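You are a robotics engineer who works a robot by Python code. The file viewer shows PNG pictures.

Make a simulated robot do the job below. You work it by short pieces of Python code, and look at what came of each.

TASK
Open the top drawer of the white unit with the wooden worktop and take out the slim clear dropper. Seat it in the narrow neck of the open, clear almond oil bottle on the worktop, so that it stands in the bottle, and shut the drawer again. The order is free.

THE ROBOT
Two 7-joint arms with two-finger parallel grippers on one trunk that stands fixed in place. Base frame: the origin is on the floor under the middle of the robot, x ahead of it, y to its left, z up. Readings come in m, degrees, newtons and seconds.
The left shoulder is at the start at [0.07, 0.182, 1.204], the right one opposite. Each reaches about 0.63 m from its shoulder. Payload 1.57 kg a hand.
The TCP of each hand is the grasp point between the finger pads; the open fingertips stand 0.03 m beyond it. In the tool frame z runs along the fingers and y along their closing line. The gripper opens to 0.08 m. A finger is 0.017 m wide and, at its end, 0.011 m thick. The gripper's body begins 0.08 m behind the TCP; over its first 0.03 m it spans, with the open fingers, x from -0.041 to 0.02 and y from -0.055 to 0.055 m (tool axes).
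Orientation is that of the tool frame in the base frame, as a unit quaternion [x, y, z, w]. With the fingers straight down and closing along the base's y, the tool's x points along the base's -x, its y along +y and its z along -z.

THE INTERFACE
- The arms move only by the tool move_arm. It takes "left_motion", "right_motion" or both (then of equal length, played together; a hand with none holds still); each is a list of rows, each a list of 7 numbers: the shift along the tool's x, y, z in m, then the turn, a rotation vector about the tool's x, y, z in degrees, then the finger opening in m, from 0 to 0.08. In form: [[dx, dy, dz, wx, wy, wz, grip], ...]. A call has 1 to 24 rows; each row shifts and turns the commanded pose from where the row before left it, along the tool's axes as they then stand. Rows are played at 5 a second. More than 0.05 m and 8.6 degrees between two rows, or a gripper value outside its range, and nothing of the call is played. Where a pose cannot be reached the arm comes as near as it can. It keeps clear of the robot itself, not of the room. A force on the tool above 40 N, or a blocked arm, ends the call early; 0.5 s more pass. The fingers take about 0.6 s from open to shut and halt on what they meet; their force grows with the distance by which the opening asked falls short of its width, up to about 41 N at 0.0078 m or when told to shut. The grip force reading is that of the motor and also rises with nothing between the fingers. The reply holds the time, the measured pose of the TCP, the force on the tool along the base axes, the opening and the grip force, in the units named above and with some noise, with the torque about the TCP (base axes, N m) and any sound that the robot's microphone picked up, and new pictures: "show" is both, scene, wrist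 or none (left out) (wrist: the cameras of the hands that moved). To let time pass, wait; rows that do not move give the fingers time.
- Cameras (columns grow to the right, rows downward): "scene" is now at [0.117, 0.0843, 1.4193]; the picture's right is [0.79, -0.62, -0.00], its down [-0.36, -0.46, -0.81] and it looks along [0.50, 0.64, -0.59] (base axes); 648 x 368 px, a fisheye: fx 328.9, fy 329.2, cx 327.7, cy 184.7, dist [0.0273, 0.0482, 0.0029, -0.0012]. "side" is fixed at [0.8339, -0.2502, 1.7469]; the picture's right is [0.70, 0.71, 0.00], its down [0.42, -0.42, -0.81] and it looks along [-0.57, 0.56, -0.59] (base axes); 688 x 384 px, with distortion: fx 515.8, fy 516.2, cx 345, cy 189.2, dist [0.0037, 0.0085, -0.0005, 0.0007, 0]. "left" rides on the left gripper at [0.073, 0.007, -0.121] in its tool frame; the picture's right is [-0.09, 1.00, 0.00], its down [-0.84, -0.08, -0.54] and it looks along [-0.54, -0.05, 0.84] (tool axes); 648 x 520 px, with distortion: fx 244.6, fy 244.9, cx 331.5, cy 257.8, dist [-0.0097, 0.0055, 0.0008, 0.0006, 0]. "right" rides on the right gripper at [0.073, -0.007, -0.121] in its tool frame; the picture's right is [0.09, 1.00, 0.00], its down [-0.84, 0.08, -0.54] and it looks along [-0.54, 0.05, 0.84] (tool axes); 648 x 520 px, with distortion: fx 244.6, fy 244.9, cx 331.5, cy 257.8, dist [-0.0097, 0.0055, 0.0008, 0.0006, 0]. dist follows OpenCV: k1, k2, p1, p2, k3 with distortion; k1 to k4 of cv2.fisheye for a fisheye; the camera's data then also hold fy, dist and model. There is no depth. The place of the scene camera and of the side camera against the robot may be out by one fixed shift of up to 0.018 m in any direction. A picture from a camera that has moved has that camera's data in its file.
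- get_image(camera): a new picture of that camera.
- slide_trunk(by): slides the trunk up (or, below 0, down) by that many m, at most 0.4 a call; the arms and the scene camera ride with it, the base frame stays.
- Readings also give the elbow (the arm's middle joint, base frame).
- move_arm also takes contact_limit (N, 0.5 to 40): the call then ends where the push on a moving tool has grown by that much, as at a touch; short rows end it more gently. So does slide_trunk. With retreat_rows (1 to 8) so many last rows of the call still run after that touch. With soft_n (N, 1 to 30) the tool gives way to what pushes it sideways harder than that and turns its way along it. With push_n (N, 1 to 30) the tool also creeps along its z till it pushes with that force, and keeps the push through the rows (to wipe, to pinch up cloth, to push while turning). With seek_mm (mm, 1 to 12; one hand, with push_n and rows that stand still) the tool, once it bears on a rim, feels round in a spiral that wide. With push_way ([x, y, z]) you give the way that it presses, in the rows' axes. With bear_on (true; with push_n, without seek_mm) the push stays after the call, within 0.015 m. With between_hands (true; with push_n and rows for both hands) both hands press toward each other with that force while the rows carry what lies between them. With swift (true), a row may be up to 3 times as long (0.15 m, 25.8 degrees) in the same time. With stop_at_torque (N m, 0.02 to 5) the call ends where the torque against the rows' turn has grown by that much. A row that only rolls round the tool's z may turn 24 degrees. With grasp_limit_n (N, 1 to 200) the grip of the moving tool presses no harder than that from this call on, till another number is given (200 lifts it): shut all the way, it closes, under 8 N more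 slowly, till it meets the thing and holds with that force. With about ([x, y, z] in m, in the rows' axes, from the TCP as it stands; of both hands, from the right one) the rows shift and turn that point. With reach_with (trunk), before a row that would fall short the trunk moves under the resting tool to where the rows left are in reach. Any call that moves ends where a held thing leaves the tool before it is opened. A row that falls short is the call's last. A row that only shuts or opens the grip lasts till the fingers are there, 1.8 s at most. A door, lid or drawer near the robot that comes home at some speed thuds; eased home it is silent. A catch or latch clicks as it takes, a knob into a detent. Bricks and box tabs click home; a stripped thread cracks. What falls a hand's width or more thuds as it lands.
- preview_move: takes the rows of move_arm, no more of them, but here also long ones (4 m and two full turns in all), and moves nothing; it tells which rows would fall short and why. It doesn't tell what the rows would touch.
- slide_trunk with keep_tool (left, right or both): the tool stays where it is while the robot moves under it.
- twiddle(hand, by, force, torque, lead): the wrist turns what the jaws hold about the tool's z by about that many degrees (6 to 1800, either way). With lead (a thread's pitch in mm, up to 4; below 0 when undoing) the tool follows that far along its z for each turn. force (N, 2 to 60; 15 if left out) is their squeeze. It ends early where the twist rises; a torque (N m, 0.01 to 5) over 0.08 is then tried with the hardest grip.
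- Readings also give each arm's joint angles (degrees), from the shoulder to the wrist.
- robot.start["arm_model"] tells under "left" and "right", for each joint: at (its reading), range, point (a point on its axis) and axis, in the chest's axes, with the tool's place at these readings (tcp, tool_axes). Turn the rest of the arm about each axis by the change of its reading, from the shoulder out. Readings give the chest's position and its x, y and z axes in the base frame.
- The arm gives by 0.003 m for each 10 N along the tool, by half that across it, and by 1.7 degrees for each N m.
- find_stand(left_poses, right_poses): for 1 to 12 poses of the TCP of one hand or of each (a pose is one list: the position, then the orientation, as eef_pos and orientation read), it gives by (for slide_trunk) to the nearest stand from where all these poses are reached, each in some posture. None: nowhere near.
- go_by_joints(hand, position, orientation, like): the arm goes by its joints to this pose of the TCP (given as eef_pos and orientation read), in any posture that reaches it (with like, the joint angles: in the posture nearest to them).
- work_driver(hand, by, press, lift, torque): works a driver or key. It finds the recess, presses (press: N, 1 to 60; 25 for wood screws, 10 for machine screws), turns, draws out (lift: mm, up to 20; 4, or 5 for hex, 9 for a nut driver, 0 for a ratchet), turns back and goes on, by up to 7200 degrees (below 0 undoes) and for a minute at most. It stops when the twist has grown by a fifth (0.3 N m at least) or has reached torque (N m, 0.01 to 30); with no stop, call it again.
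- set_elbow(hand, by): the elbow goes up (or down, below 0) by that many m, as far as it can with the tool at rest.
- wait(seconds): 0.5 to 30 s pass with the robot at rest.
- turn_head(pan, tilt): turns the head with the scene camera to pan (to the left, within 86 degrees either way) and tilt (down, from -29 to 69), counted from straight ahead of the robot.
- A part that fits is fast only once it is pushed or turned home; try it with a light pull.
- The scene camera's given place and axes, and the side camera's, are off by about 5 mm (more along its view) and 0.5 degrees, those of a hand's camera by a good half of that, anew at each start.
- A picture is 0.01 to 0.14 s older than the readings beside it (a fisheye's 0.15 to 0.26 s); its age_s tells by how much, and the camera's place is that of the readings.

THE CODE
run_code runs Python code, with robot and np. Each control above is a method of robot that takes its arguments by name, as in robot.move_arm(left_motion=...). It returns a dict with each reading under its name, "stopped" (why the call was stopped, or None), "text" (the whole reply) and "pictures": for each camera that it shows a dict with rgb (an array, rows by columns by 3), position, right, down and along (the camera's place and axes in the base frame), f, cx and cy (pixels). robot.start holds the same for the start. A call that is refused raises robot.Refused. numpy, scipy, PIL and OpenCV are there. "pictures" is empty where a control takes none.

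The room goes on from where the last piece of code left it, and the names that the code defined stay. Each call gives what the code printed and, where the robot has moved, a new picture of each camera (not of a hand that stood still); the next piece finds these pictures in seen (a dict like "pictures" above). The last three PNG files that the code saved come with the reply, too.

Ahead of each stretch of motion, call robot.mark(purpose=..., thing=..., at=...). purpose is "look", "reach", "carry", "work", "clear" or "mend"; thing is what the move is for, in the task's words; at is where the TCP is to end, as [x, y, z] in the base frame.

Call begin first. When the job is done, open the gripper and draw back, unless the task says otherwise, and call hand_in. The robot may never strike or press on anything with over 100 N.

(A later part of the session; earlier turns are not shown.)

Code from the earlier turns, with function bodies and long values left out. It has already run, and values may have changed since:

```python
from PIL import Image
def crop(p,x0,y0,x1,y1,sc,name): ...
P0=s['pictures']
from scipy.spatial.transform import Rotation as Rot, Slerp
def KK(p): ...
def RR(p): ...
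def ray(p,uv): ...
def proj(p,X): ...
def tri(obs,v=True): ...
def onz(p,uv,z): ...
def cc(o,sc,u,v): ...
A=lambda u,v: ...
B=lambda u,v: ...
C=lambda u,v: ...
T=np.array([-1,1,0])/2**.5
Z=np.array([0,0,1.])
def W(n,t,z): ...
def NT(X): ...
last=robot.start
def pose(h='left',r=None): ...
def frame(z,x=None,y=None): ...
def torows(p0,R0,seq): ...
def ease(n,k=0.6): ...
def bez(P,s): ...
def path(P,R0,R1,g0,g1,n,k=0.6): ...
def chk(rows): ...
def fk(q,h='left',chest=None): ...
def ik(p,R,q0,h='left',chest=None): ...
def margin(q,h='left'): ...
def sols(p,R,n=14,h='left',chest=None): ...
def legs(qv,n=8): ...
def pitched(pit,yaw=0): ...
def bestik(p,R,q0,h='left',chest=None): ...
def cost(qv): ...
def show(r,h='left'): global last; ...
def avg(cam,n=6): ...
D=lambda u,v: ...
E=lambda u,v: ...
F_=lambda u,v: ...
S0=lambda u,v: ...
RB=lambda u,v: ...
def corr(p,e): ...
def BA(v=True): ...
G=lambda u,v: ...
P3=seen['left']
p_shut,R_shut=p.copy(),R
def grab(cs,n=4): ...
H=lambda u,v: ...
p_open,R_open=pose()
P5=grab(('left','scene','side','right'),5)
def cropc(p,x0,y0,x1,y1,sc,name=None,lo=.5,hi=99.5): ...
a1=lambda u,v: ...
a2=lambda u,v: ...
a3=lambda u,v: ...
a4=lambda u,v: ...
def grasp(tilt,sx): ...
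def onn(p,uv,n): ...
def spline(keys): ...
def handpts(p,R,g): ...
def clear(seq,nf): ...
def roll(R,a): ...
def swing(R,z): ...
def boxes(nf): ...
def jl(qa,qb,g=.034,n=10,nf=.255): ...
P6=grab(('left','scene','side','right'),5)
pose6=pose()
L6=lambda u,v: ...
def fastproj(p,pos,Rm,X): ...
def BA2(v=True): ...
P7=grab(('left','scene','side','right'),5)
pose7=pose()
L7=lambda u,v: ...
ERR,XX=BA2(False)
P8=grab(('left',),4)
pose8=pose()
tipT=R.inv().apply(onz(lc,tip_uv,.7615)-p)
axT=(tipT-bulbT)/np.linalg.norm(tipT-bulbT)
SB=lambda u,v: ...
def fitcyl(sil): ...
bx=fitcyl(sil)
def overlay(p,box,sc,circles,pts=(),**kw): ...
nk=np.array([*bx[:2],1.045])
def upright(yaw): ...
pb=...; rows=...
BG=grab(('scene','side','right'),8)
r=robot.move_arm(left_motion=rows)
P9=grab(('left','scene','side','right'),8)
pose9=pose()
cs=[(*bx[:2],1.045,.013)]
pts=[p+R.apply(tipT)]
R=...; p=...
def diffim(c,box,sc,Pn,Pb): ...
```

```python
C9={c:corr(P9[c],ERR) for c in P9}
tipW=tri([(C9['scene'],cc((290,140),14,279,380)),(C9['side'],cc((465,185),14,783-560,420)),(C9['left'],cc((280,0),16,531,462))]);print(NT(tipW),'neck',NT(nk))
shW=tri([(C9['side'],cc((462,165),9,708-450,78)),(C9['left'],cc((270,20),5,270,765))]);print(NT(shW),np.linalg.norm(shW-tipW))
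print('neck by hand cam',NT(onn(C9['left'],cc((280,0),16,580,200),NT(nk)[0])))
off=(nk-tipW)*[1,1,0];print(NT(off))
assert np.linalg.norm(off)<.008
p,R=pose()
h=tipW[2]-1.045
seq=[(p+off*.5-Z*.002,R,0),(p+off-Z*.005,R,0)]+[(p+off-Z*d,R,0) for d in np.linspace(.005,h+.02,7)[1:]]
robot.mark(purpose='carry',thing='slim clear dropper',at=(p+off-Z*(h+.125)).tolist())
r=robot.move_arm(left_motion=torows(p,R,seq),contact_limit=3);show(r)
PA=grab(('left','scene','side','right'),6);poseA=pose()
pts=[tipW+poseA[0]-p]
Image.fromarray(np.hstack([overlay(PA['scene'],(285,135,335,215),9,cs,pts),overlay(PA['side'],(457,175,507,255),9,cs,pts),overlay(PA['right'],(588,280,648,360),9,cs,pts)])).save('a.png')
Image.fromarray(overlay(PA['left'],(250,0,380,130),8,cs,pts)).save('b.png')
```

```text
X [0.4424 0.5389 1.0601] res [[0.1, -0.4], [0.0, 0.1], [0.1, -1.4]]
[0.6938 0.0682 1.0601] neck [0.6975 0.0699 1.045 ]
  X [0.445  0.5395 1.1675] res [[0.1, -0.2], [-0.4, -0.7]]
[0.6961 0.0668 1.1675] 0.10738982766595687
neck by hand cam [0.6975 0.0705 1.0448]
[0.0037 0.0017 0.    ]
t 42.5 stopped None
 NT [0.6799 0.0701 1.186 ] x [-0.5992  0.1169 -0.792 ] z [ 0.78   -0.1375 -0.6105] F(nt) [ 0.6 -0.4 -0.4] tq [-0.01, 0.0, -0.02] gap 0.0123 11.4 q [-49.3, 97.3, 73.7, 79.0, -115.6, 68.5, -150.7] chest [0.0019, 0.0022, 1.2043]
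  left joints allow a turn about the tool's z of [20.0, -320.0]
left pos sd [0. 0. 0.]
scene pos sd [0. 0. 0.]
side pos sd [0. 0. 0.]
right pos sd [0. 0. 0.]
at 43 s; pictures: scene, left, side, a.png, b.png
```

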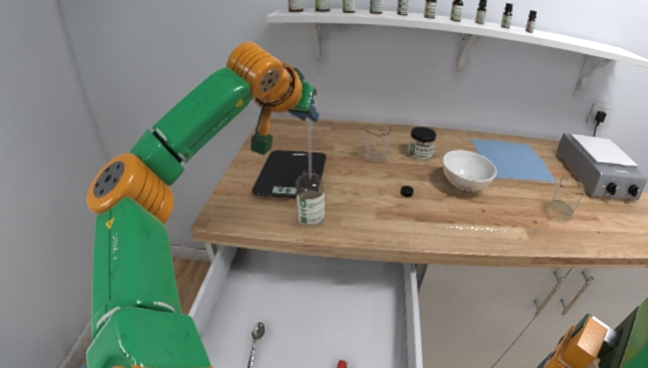

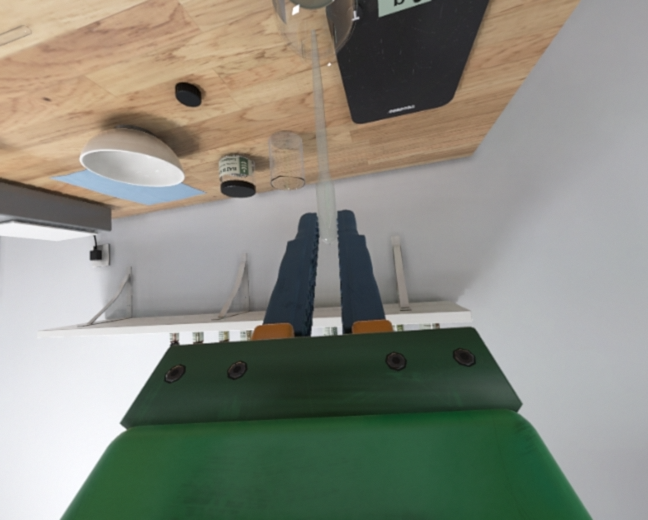

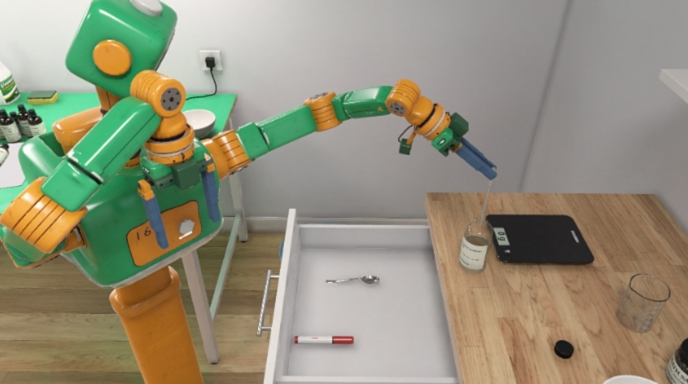

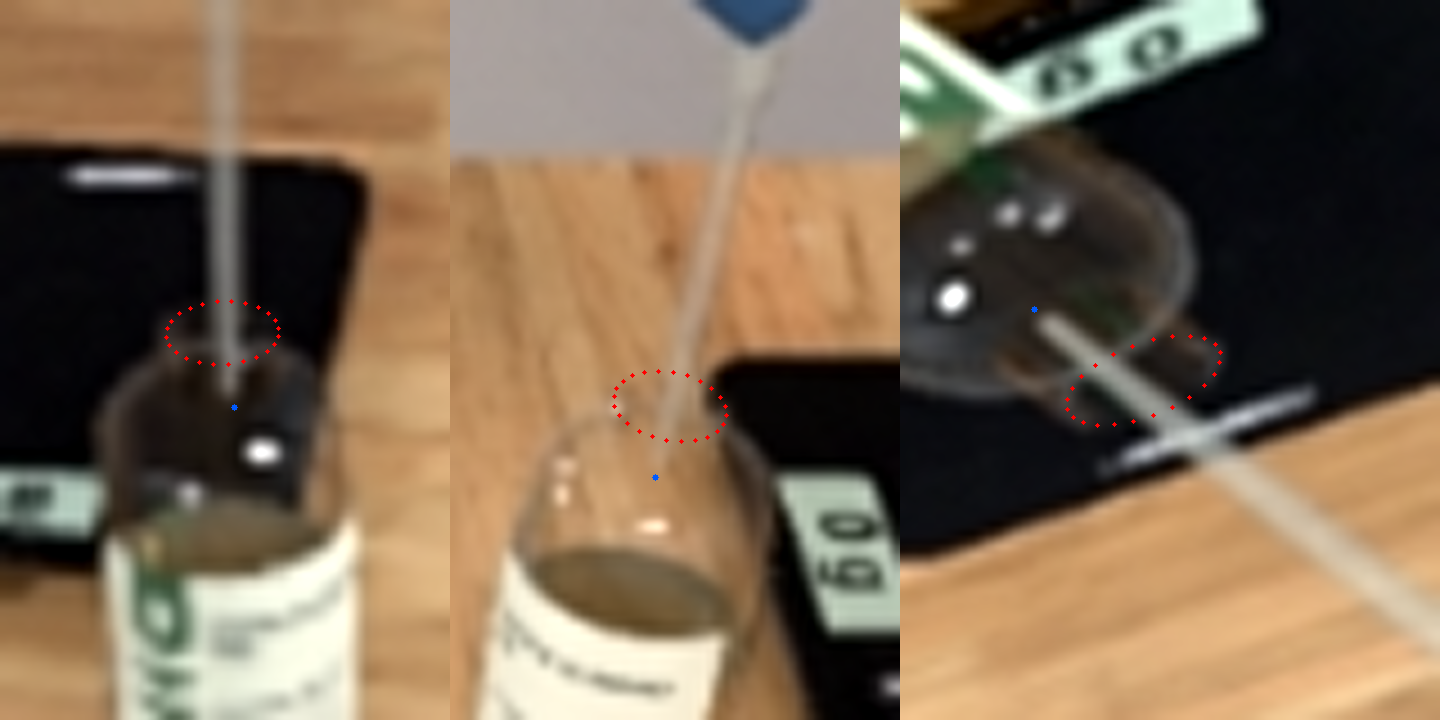

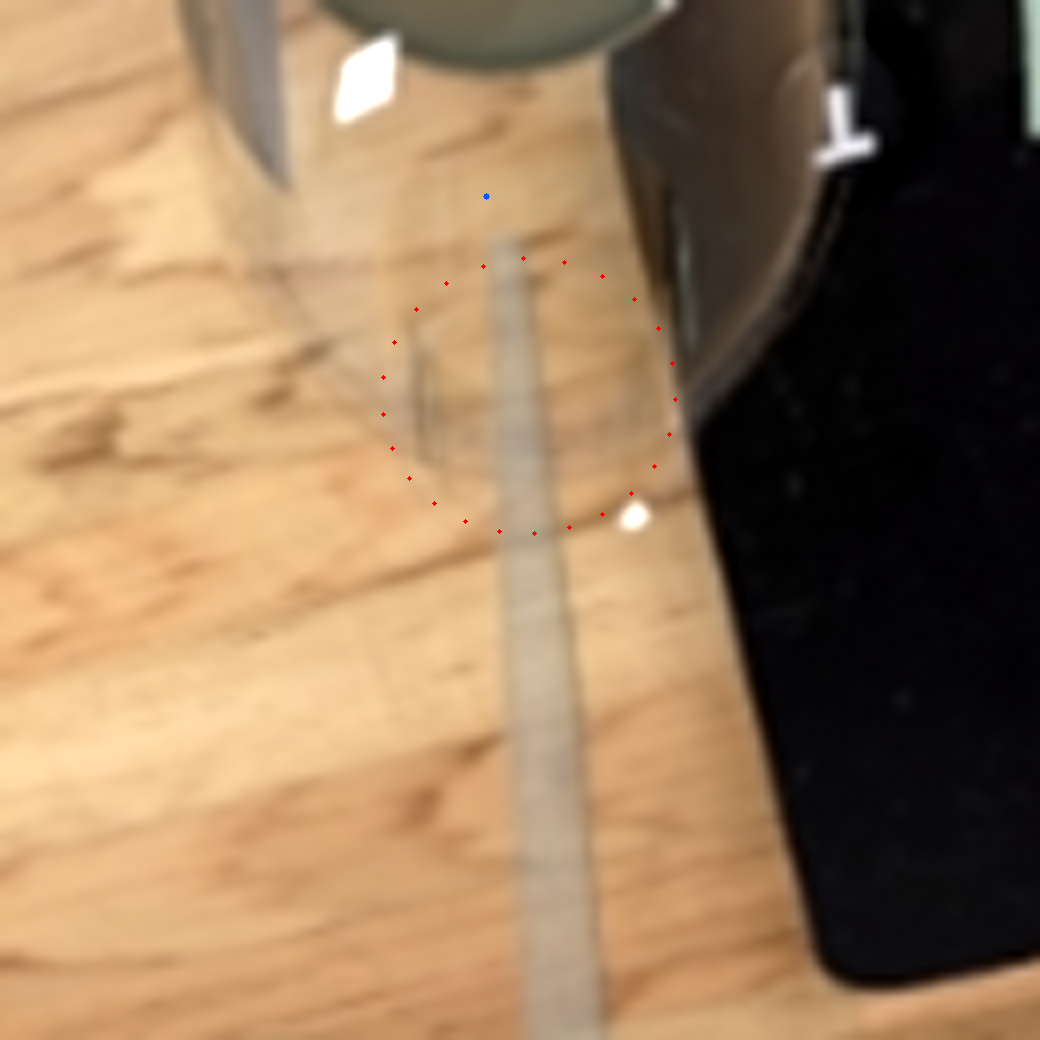

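```python
CA={c:corr(PA[c],ERR) for c in PA}
tA=tri([(CA['scene'],cc((285,135),9,227,396)),(CA['right'],cc((588,280),9,1039-900,317)),(CA['side'],cc((457,175),9,660-450,465)),(CA['left'],cc((280,0),16,531,462))]);print(NT(tA))
sA=tri([(CA['side'],cc((457,175),9,746-450,105)),(CA['left'],cc((270,20),5,270,765))]);print(NT(sA))
off=(nk-sA)*[1,1,0];print(NT(off));assert np.linalg.norm(off)<.006
p,R=pose();dz=sA[2]-1.049
r=robot.move_arm(left_motion=torows(p,R,path([p,p+off-Z*dz*.5,p+off-Z*dz],R,R,0,0,12,.3)),contact_limit=3);show(r)
PB=grab(('left','scene','side','right'),6);poseB=pose()
Image.fromarray(np.hstack([overlay(PB['scene'],(285,135,335,215),9,cs),overlay(PB['side'],(457,175,507,255),9,cs),overlay(PB['right'],(588,280,648,360),9,cs)])).save('a.png')
Image.fromarray(np.hstack([overlay(PB['left'],(270,110,380,260),7,cs),cropc(PB['left'],270,110,380,260,7)])).save('b.png')
```

```text
X [0.4449 0.5422 1.0267] res [[0.3, 0.1], [1.2, 0.1], [0.1, 0.3], [-0.3, -0.4]]
[0.698  0.0688 1.0267]
  X [0.447  0.5431 1.134 ] res [[-0.1, 0.1], [0.2, 0.3]]
[0.7001 0.068  1.134 ]
[-0.0025  0.002   0.    ]
t 46.3 stopped None
 NT [0.6768 0.0728 1.1014] x [-0.5992  0.1169 -0.792 ] z [ 0.78   -0.1375 -0.6105] F(nt) [ 1.  -0.6  1.4] tq [0.01, 0.01, 0.0] gap 0.0123 11.3 q [-56.3, 89.3, 63.5, 87.8, -122.2, 53.9, -139.7] chest [0.0018, 0.0023, 1.2043]
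  left joints allow a turn about the tool's z of [30.0, -310.0]
left pos sd [0. 0. 0.]
scene pos sd [0. 0. 0.]
side pos sd [0. 0. 0.]
right pos sd [0. 0. 0.]
at 46 s; pictures: scene, left, side, a.png, b.png
```

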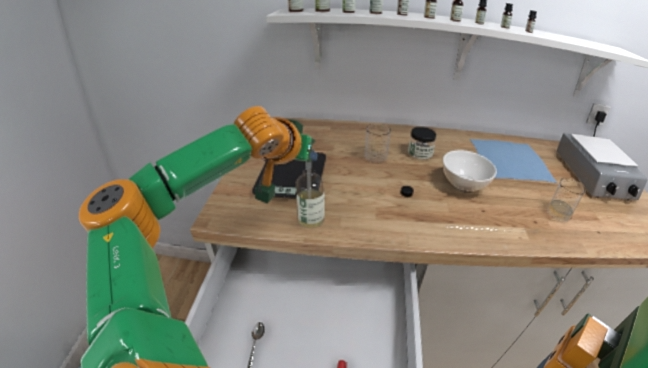

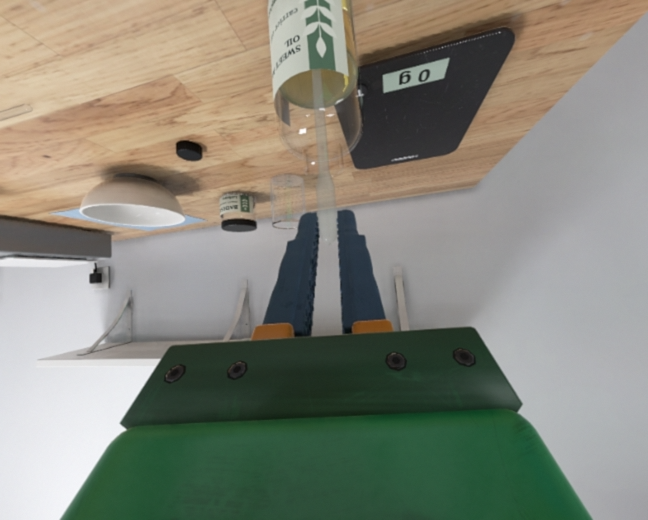

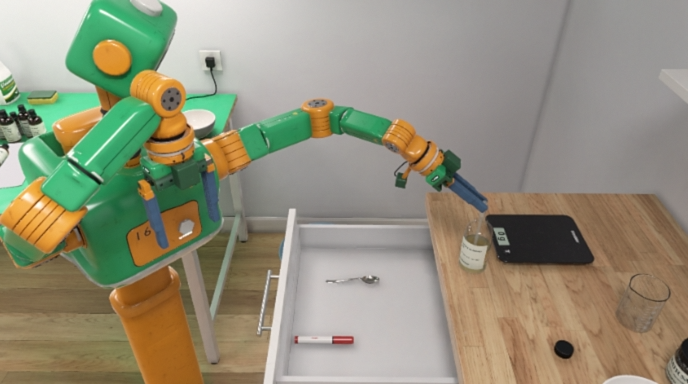

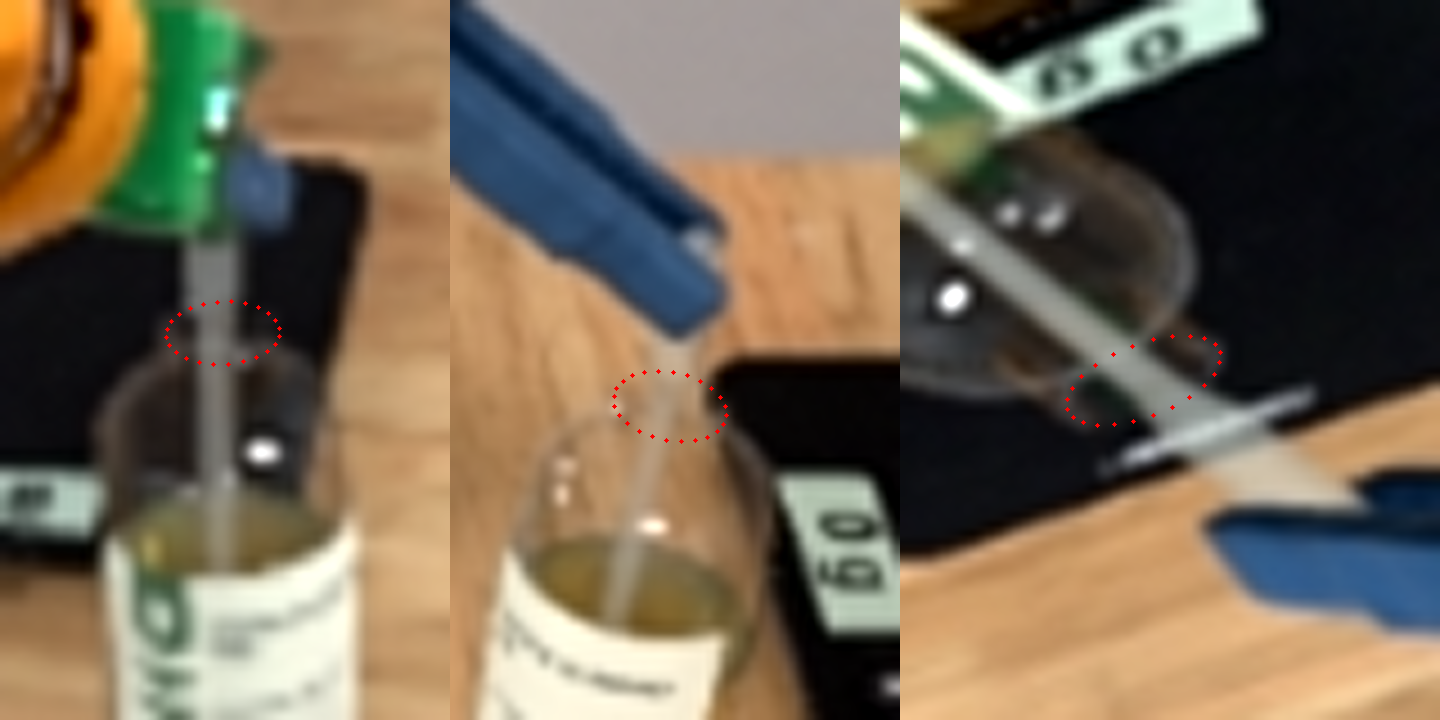

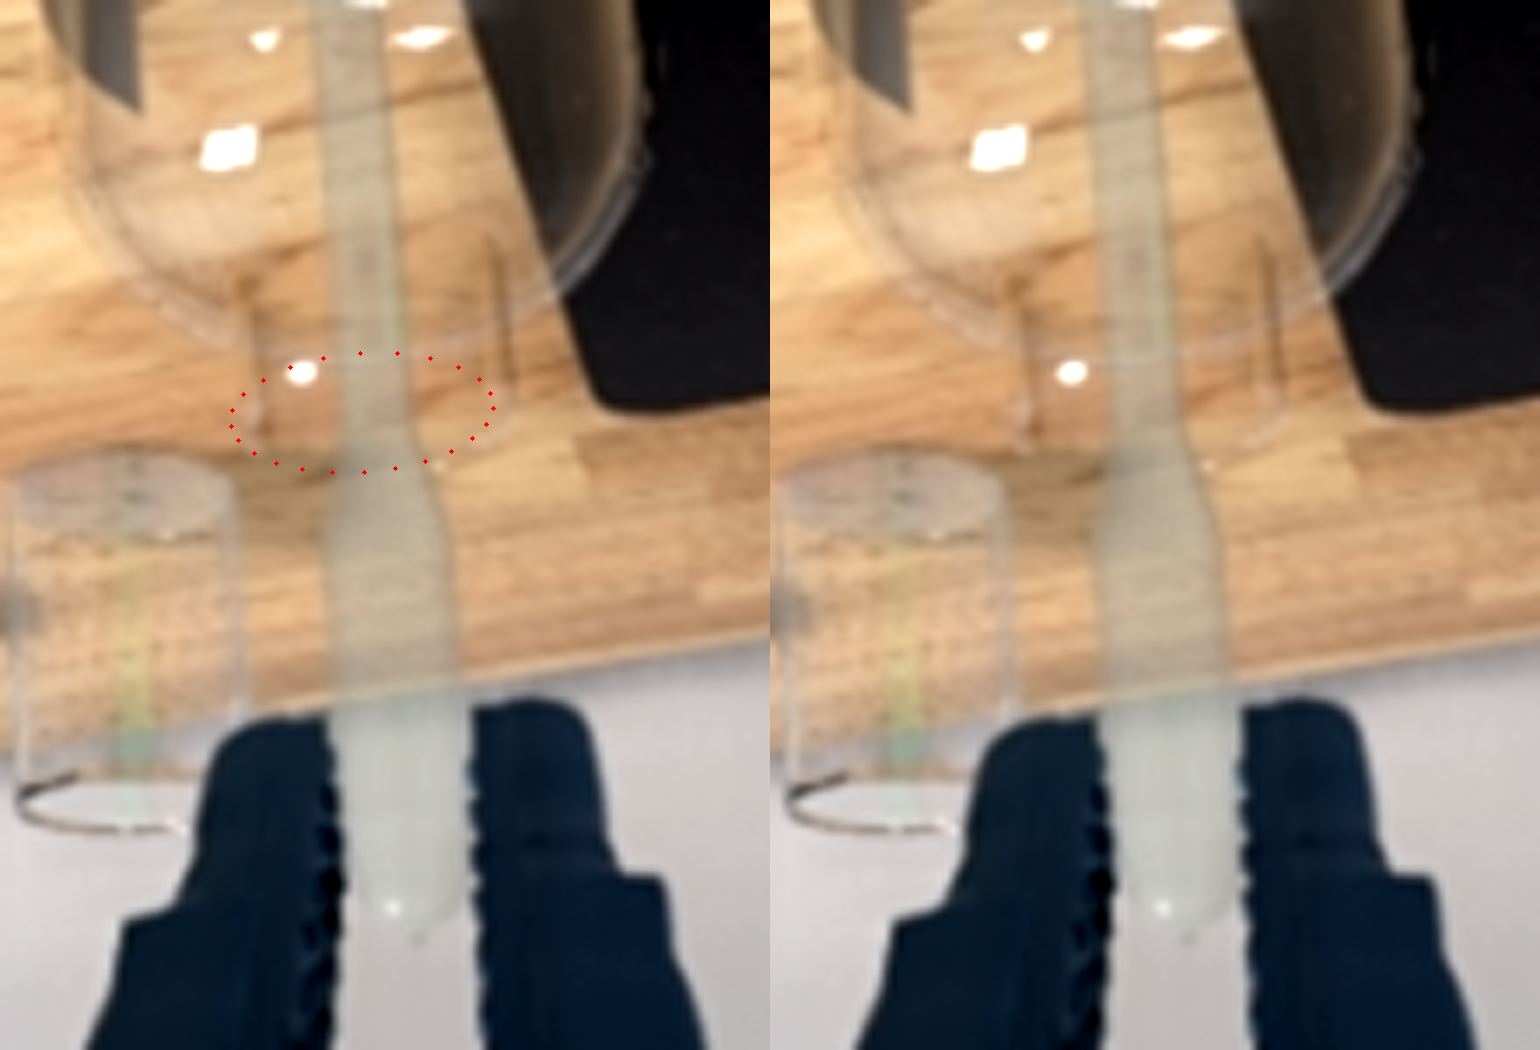

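```python
p,R=pose()
ds=[.004,.008,.012,.015,.017,.019,.020,.021,.022,.023,.024,.025,.026]
seq=[(p-Z*d+W(.0005,-.0004,0)*min(1,d/.008),R,0) for d in ds]
robot.mark(purpose='carry',thing='slim clear dropper',at=seq[-1][0].tolist())
r=robot.move_arm(left_motion=torows(p,R,seq),contact_limit=2);show(r)
PC=grab(('left','scene','side','right'),5);poseC=pose()
Image.fromarray(np.hstack([overlay(PC['scene'],(285,150,335,230),9,cs),overlay(PC['side'],(452,195,502,275),9,cs),overlay(PC['right'],(588,280,648,360),9,cs)])).save('a.png')
cropc(PC['left'],260,90,390,260,6,'b.png');
```

```text
t 49.2 stopped None
 NT [0.6772 0.074  1.0749] x [-0.5992  0.1169 -0.792 ] z [ 0.78   -0.1375 -0.6105] F(nt) [ 0.1 -0.3  0.2] tq [0.0, 0.01, 0.0] gap 0.0123 11.3 q [-58.8, 88.7, 59.5, 88.6, -125.3, 48.6, -134.9] chest [0.0019, 0.0022, 1.2043]
  left joints allow a turn about the tool's z of [30.0, -300.0]
left pos sd [0. 0. 0.]
scene pos sd [0. 0. 0.]
side pos sd [0. 0. 0.]
right pos sd [0. 0. 0.]
at 49 s; pictures: scene, left, side, a.png, b.png
```

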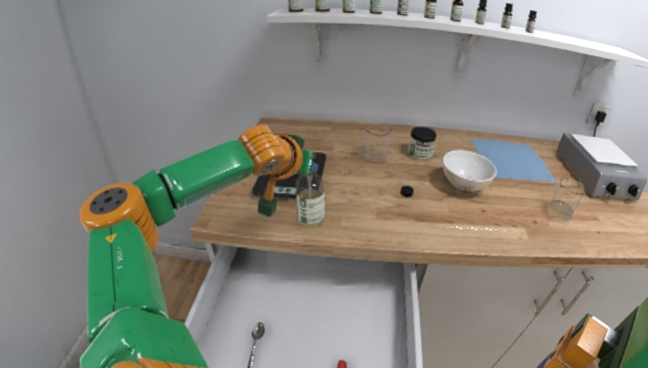

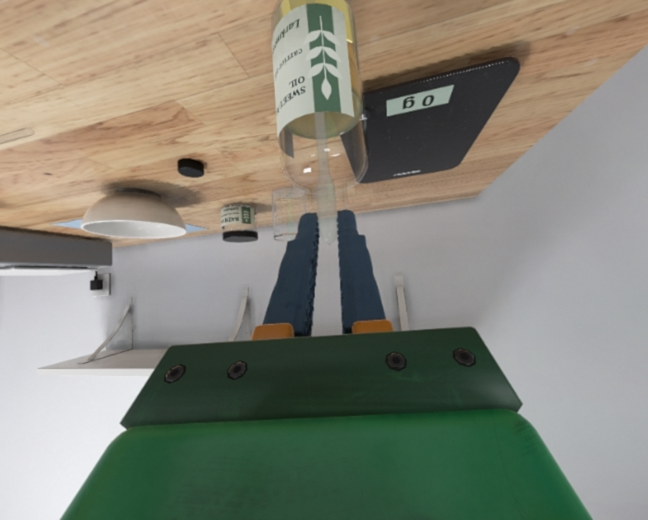

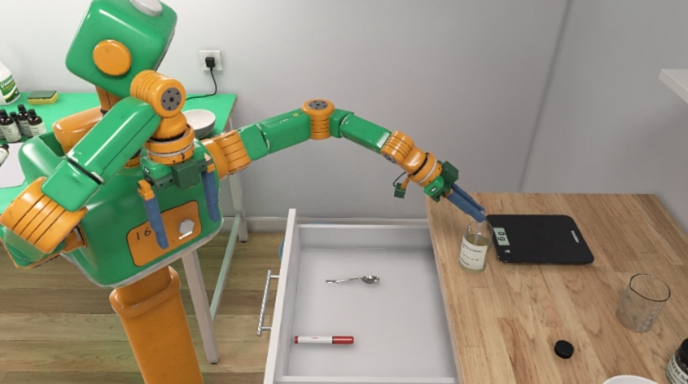

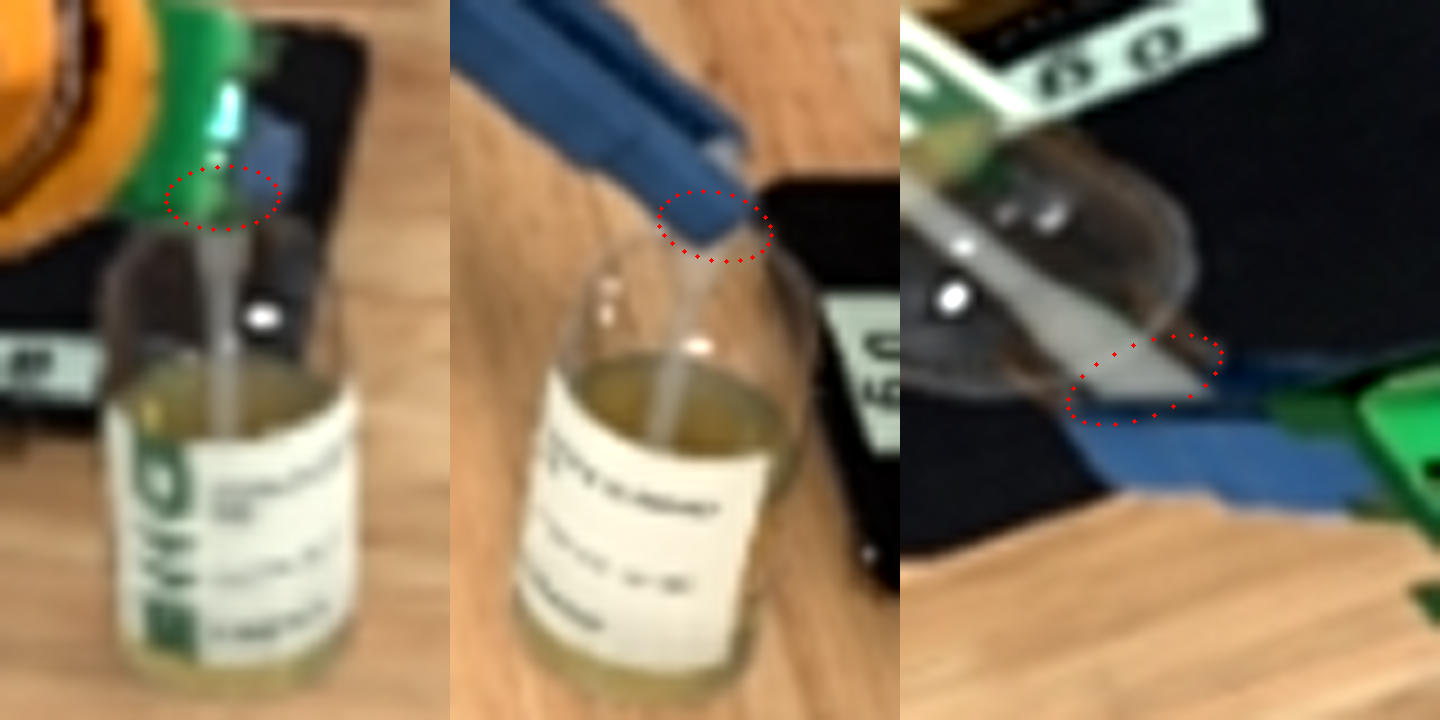

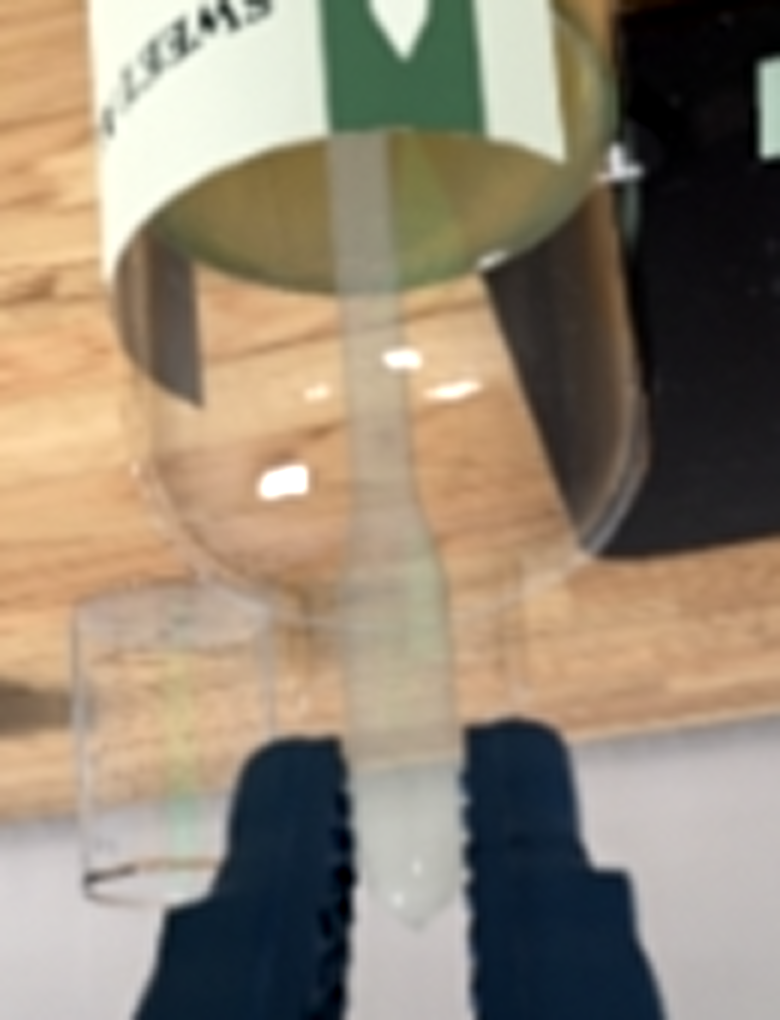

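```python
p,R=pose();qc=np.array(last['left_joint angles'])
def ori(zv,ro): 
    zv=W(*zv);zv/=np.linalg.norm(zv);return roll(frame(zv,x=T),ro)
for za,ta in (((0.0,-.5,-.87),.11),((0.25,-.55,-.8),.11)):
  for ro in (90,135,180):
    Ra=ori(za,ro);Re=ori((.6,-.35,-.72),ro)
    seq=path([p,W(.5,.14,1.1),W(.17,.25,1.0),W(.19,ta,.81)],R,Ra,0,0,12,0)+path([W(.19,ta,.81),W(.6,ta,.81)],Ra,Re,0,0,6,0)
    q=qc.copy();print(za,ro,round(np.degrees((R.inv()*Ra).magnitude())))
    for i,(a,b,g) in enumerate(seq):
        q,e=bestik(a,b,q)
        if i in(5,8,11,14,17):print('   ',i,q.round(0),round(e,2))
    print(robot.preview_move(left_motion=torows(p,R,seq))['text'][:200])
```

```text
(0.0, -0.5, -0.87) 90 158
    5 [ -66.   44.   39.  144. -164.   53. -172.] 19.43
    8 [   1.  137.  -78.  144. -164.   -8. -172.] 16.51
    11 [ -66.  144.   -6.  144. -164.   24. -172.] 16.48
    14 [ -66.  147.  -11.  129. -164.   36. -172.] 13.19
    17 [ -66.  145.  -18.   97. -164.   20. -172.] 14.2
left hand would fall short: row 2, 3, 4, 5, 6, 7, 8, 9, 10, 11, 12, 13, 14, 15, 16, 17, 18 (row 2: joint 1, 7 at its end (1 is at the shoulder); short by 0.008 m and 2.0 degrees; another posture of th
(0.0, -0.5, -0.87) 135 162
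    5 [-59.  33.  93. 144. -98. 110. -78.] 1.79
    8 [ -59.  -14.   83.  144. -104.  103.  -83.] 1.15
    11 [ -66.  -13.   41.  119. -111.   68.  -62.] 0.01
    14 [ -39.   10.   46.  106. -120.   63.  -51.] 0.0
    17 [ -6.  59. -17.  53. -58.  15. -77.] 0.0
left hand would fall short: row 5, 6, 7, 8, 9, 10, 11, 12, 13 (row 5: joint 4 at its end (1 is at the shoulder); short by 0.012 m and 2.0 degrees; another posture of the arm reaches the last pose; wit
(0.0, -0.5, -0.87) 180 123
    5 [ -56.   23.   96.  144.  -95.  105. -110.] 1.12
    8 [ -57.  -19.   86.  144. -101.  101. -123.] 0.25
    11 [ -66.  -13.   41.  119. -111.   68. -107.] 0.01
    14 [ -40.   11.   45.  106. -119.   62.  -96.] 0.0
    17 [  -8.   53.   -3.   53.  -79.   21. -114.] 0.0
left hand would fall short: row 6, 7, 8, 9, 10, 11, 12, 13 (row 6: joint 4 at its end (1 is at the shoulder); short by 0.058 m and 10.0 degrees; another posture of the arm reaches the last pose; with 
(0.25, -0.55, -0.8) 90 162
    5 [ -66.   49.   40.  144. -164.   60. -172.] 19.19
    8 [   3.  138.  -76.  144. -164.   -3. -172.] 19.31
    11 [ -66.  147.   -4.  144. -164.   30. -172.] 19.47
    14 [ -66.  147.  -10.  133. -164.   45. -172.] 14.24
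    17 [ -66.  145.  -18.   97. -164.   20. -172.] 14.2
left hand would fall short: row 3, 4, 5, 6, 7, 8, 9, 10, 11, 12, 13, 14, 15, 16, 17, 18 (row 3: joint 1, 7 at its end (1 is at the shoulder); short by 0.054 m and 13.0 degrees; another posture of the 
(0.25, -0.55, -0.8) 135 156
    5 [-54.  18.  97. 144. -95. 102. -96.] 1.54
    8 [ -37.  -23.  106.  140. -102.  115. -108.] 0.48
    11 [  -1.  -23.  126.  102. -144.  115. -127.] 2.71
    14 [ -41.    4.   48.  105. -115.   55.  -64.] 0.0
    17 [ -6.  60. -19.  53. -56.  14. -79.] 0.0
left hand would fall short: row 5, 6, 7, 8, 9, 10, 11, 12, 13, 14 (row 5: joint 4 at its end (1 is at the shoulder); short by 0.02 m and 4.0 degrees; another posture of the arm reaches the last pose; 
(0.25, -0.55, -0.8) 180 115
    5 [ -52.   11.   99.  144.  -93.   98. -125.] 0.97
    8 [ -35.  -23.  109.  136.  -99.  115. -145.] 0.76
    11 [  -1.  -23.  126.  102. -143.  115. -172.] 2.71
    14 [ -42.    6.   46.  105. -114.   53. -108.] 0.0
    17 [  -8.   53.   -3.   53.  -79.   21. -114.] 0.0
left hand would fall short: row 5, 6, 7, 8, 9, 10, 11, 12, 13, 14, 15 (row 5: joint 4 at its end (1 is at the shoulder); short by 0.01 m and 1.0 degrees; another posture of the arm reaches the last po
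at 49 s; pictures: scene, side
```

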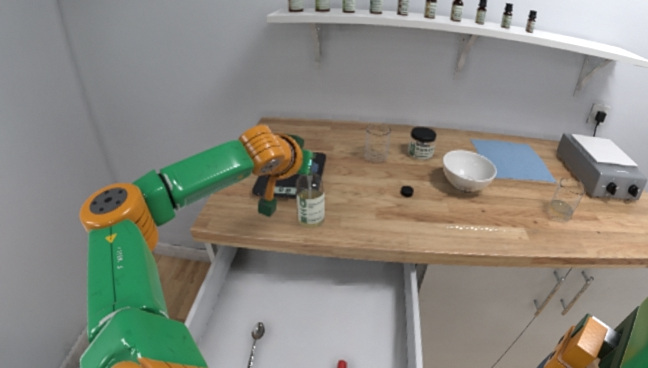

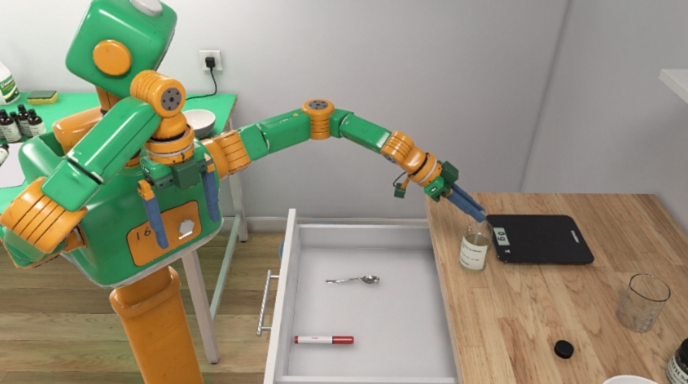

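```python
TIP=np.array([0,0,.03]);ta,zc=.21,.808
def closeplan(za,ro,roe):
    Ra=ori(za,ro);Re=ori((.80,.05,-.60),roe)
    sl=Slerp([0,1],Rot.concatenate([R,Ra]))
    pa=W(.228,ta,zc+.004)-Ra.apply(TIP)
    keys=[(0,p,R,.034),(3,p-R.apply([0,0,.04])+.004*Z,sl(.03),.034),(8,W(.52,.16,1.05),sl(.30),.015),(13,W(.36,.245,.955),sl(.62),0),(17,W(.235,.27,.922),sl(.86),0),(20,W(.203,.258,.88),sl(.97),0),(24,pa,Ra,0)]
    s1=spline(keys)
    s2=[(a-b.apply(TIP),b,0) for a,b,g in path([W(.228,ta,zc+.004),W(.665,ta,zc)],Ra,Re,0,0,8,0)]
    return s1,s2
for za in ((.35,-.5,-.79),(.35,-.65,-.67)):
  for ro,roe in ((150,150),(180,170),(200,180)):
    s1,s2=closeplan(za,ro,roe);print(za,ro,round(np.degrees((R.inv()*s1[-1][1]).magnitude())));chk(torows(p,R,s1));print(clear(s1[3:],.255))
    q=qc.copy();seq=s1[1::2]+s2
    for i,(a,b,g) in enumerate(seq):
        q,e=bestik(a,b,q)
        if i in(4,8,11,15,19):print('   ',i,q.round(0),round(e,2))
    print(robot.preview_move(left_motion=torows(p,R,seq))['text'][:200])
```

```text
(0.35, -0.5, -0.79) 150 138
24 rows; max step 0.0441 9.23
{'front': (0.015, 20), 'top': (0.141, 3), 'lwall': (0.037, 20), 'bottle': (0.036, 0), 'bar': (0.043, 20)}
    4 [ -45.   28.   84.  128. -114.   91. -119.] 0.01
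    8 [ -55.  -12.   97.   99.  -90.  100. -125.] 0.01
    11 [ -51.  -16.   83.   92.  -94.   88. -122.] 0.01
    15 [ -36.    3.   67.   99. -115.   57.  -93.] 0.0
    19 [   1.   36.   35.   45. -140.   18.  -73.] 0.01
every row is in reach
(0.35, -0.5, -0.79) 180 110
24 rows; max step 0.0441 7.35
{'front': (0.015, 20), 'top': (0.141, 3), 'lwall': (0.036, 16), 'bottle': (0.036, 0), 'bar': (0.046, 20)}
    4 [ -45.   26.   85.  127. -112.   89. -135.] 0.0
    8 [ -55.  -12.   97.   98.  -89.  100. -153.] 0.01
    11 [ -51.  -15.   82.   92.  -93.   88. -152.] 0.01
    15 [ -38.    4.   65.   98. -112.   54. -118.] 0.0
    19 [  -0.   37.   32.   45. -140.   17.  -90.] 0.01
every row is in reach
(0.35, -0.5, -0.79) 200 92
24 rows; max step 0.0441 6.11
{'front': (0.014, 20), 'top': (0.14, 3), 'lwall': (0.038, 16), 'bottle': (0.036, 0), 'bar': (0.047, 20)}
    4 [ -45.   25.   85.  127. -110.   87. -146.] 0.0
    8 [ -54.  -12.   98.   97.  -89.  101. -172.] 0.04
    11 [ -54.  -15.   79.   92.  -91.   85. -172.] 0.05
    15 [ -40.    4.   63.   97. -109.   51. -134.] 0.0
    19 [  -1.   38.   30.   45. -141.   16.  -97.] 0.01
left hand would fall short: row 10, 11, 12, 13, 14 (row 10: joint 7 at its end (1 is at the shoulder); short by 0.02 m and 3.0 degrees; another posture of the arm reaches the last pose; with reach_wit
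(0.35, -0.65, -0.67) 150 140
24 rows; max step 0.0441 9.35
{'front': (0.015, 20), 'top': (0.141, 3), 'lwall': (0.032, 20), 'bottle': (0.036, 0), 'bar': (0.045, 20)}
    4 [ -45.   29.   86.  122. -107.   92. -125.] 0.0
    8 [ -59.   -4.   92.   83.  -82.  104. -134.] 0.0
    11 [ -52.   -4.   78.   70.  -83.   93. -136.] 0.0
    15 [ -35.    5.   70.   91. -105.   60. -104.] 0.0
    19 [   1.   36.   35.   45. -140.   18.  -73.] 0.01
every row is in reach
(0.35, -0.65, -0.67) 180 112
24 rows; max step 0.0441 7.49
{'front': (0.015, 20), 'top': (0.14, 3), 'lwall': (0.033, 20), 'bottle': (0.036, 0), 'bar': (0.047, 20)}
    4 [ -45.   27.   86.  122. -105.   89. -142.] 0.0
    8 [ -58.   -5.   93.   82.  -82.  104. -162.] 0.01
    11 [ -52.   -4.   79.   70.  -84.   94. -165.] 0.01
    15 [ -36.    5.   69.   90. -102.   58. -130.] 0.0
    19 [  -0.   37.   32.   45. -140.   17.  -90.] 0.01
every row is in reach
(0.35, -0.65, -0.67) 200 94
24 rows; max step 0.0441 6.29
{'front': (0.014, 20), 'top': (0.14, 3), 'lwall': (0.038, 20), 'bottle': (0.036, 0), 'bar': (0.048, 20)}
    4 [ -45.   25.   87.  121. -104.   87. -152.] 0.0
    8 [ -50.   -5.  103.   89.  -90.  112. -172.] 1.77
    11 [ -50.   -8.   82.   83.  -90.   95. -172.] 2.55
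    15 [ -37.    5.   68.   88.  -99.   56. -147.] 0.0
    19 [  -1.   38.   30.   45. -141.   16.  -97.] 0.01
left hand would fall short: row 8, 9, 10, 11, 12, 13 (row 8: joint 7 at its end (1 is at the shoulder); short by 0.032 m and 5.0 degrees; another posture of the arm reaches the last pose; with reach_w
at 49 s; pictures: scene, side
```

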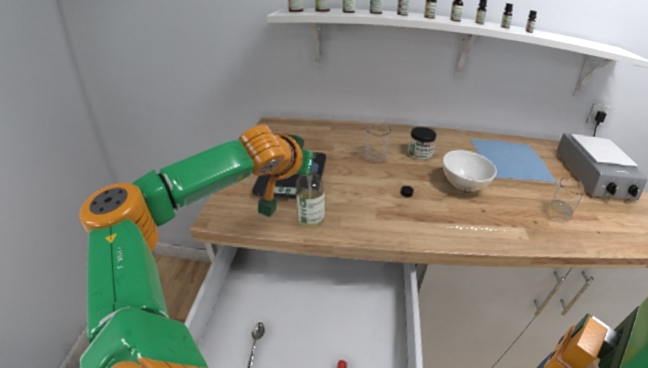

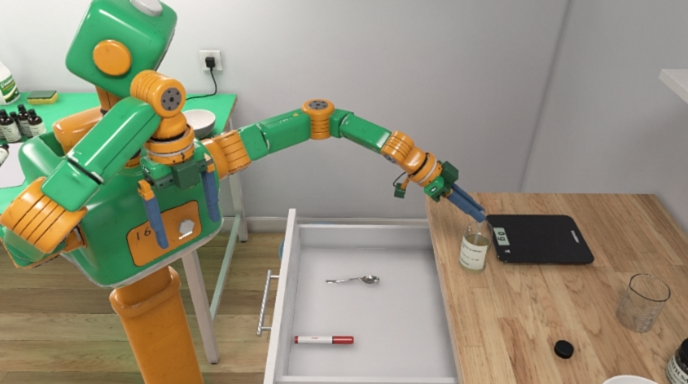

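```python
p,R=pose()
back=p-R.apply([0,0,.045])+.004*Z
robot.mark(purpose='clear',thing='slim clear dropper',at=back.tolist())
r=robot.move_arm(left_motion=[[0,0,0,0,0,0,.036]]+torows(p,R,path([p,back],R,R,.036,.036,4,.3)));show(r)
PD=grab(('left','scene','side','right'),5)
Image.fromarray(np.hstack([overlay(PD['scene'],(285,150,335,230),9,cs),overlay(PD['side'],(452,195,502,275),9,cs),overlay(PD['right'],(588,280,648,360),9,cs)])).save('a.png')
cropc(PD['left'],250,0,400,260,4,'b.png');
```

```text
t 51.2 stopped None
 NT [0.6422 0.0802 1.106 ] x [-0.6011  0.1181 -0.7904] z [ 0.7785 -0.137  -0.6125] F(nt) [ 0.1 -0.6 -0.8] tq [0.01, 0.04, 0.01] gap 0.0362 0.0 q [-45.5, 79.9, 60.8, 102.0, -126.9, 64.6, -139.3] chest [0.0015, 0.002, 1.2044]
  left joints allow a turn about the tool's z of [30.0, -350.0]
left pos sd [0. 0. 0.]
scene pos sd [0. 0. 0.]
side pos sd [0. 0. 0.]
right pos sd [0. 0. 0.]
at 51 s; pictures: scene, left, side, a.png, b.png
```

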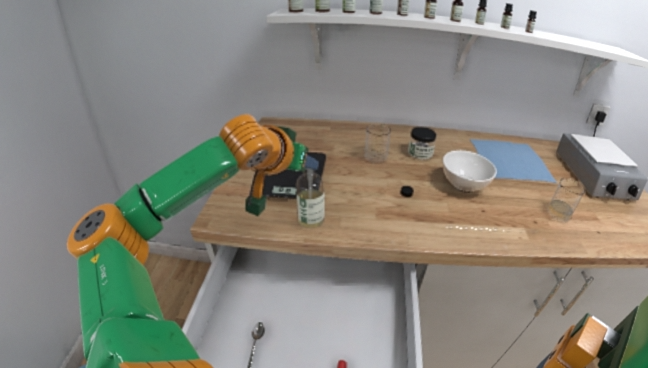

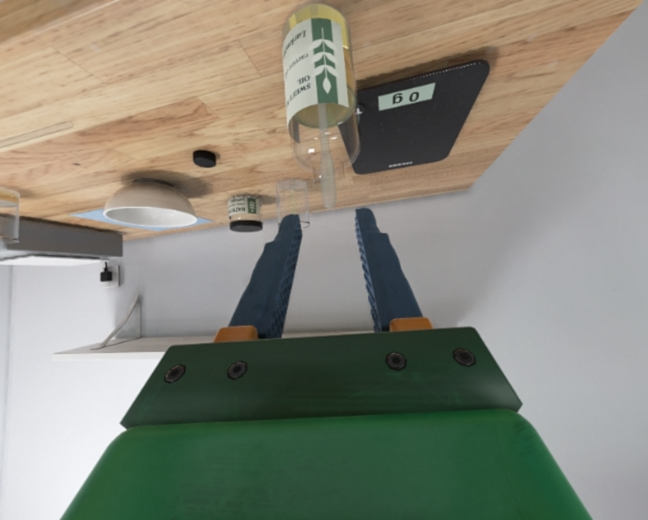

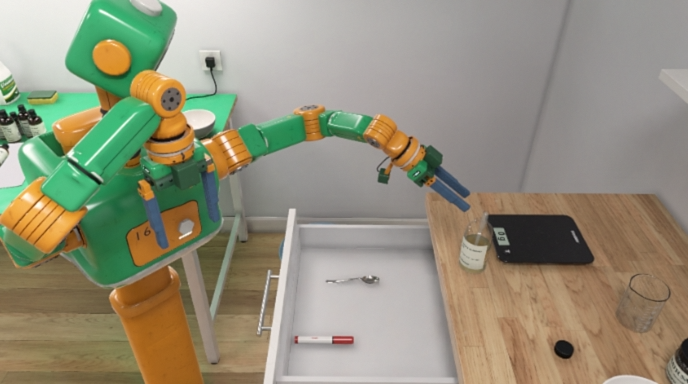

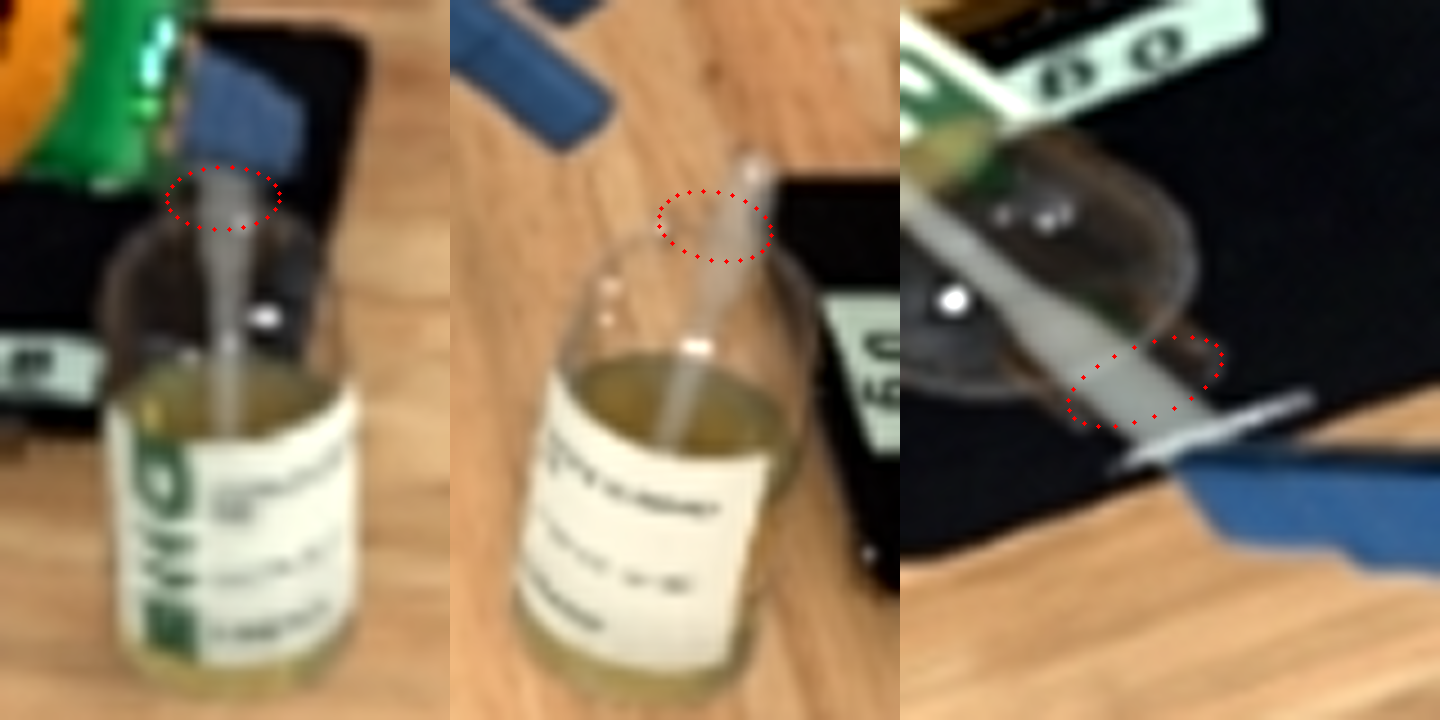

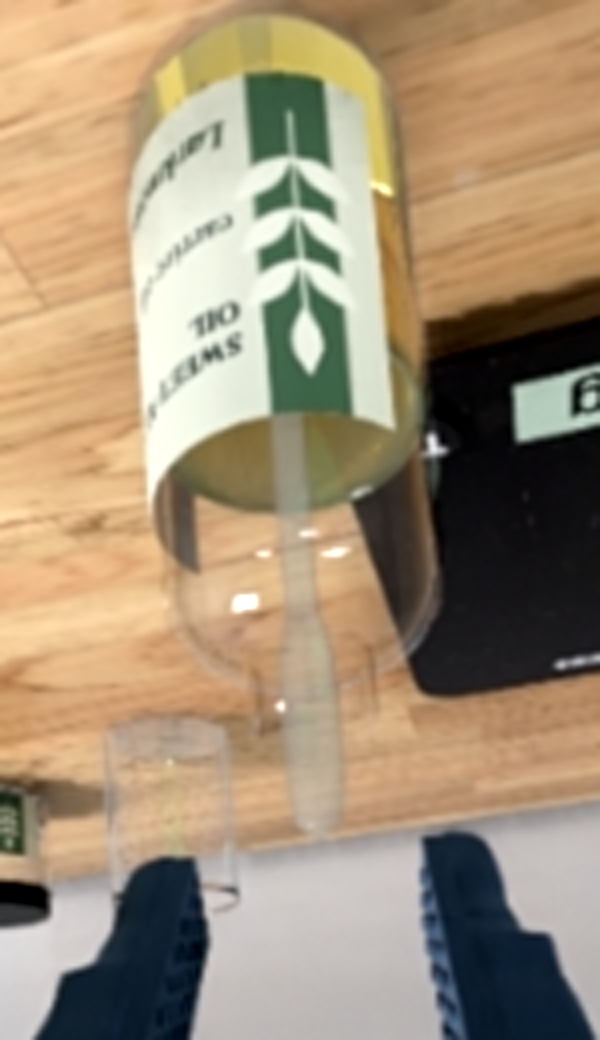

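```python
p,R=pose();ta,zc=.215,.806
Ra=ori((.42,-.5,-.76),170);Re=ori((.82,.05,-.57),170)
sl=Slerp([0,1],Rot.concatenate([R,Ra]))
tipa=W(.232,ta,zc+.002);pa=tipa-Ra.apply(TIP)
keys=[(0,p,R,.036),(2,W(.612,.10,1.102),sl(.06),.036),(6,W(.50,.175,1.045),sl(.32),.016),(11,W(.345,.252,.957),sl(.63),.004),(15,W(.225,.275,.925),sl(.86),.004),(18,W(.195,.262,.88),sl(.97),.004),(22,pa,Ra,.004)]
s1=spline(keys);rows=torows(p,R,s1);chk(rows);print(clear(s1,.255))
s2=[(a-b.apply(TIP),b,.004) for a,b,g in path([tipa,W(.665,ta,zc)],Ra,Re,0,0,12,0)]
print(clear(s2[-1:],.667))
t=robot.preview_move(left_motion=rows)['text'];t2=robot.preview_move(left_motion=torows(p,R,s1[1::2]+s2))['text'];print(t,t2)
if t.startswith('every') and t2.startswith('every') and min(v[0] for v in clear(s1,.255).values())>.008:
    robot.mark(purpose='reach',thing='top drawer',at=pa.tolist())
    r=robot.move_arm(left_motion=rows);show(r);print(NT(r['left_elbow']))
```

```text
22 rows; max step 0.0411 8.54
{'front': (0.011, 21), 'top': (0.148, 4), 'lwall': (0.033, 21), 'bottle': (0.039, 0), 'bar': (0.049, 21)}
{'front': (0.0, 0), 'top': (0.006, 0), 'lwall': (0.042, 0), 'bottle': (0.102, 0), 'bar': (0.046, 0)}
every row is in reach left hand would fall short: row 10 (row 10: the arm would meet the robot's body; short by 0.029 m and 2.0 degrees; another posture of the arm reaches the last pose; with reach_with the robot looks for a place from which the rows are in reach)
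at 51 s; pictures: scene, side
```

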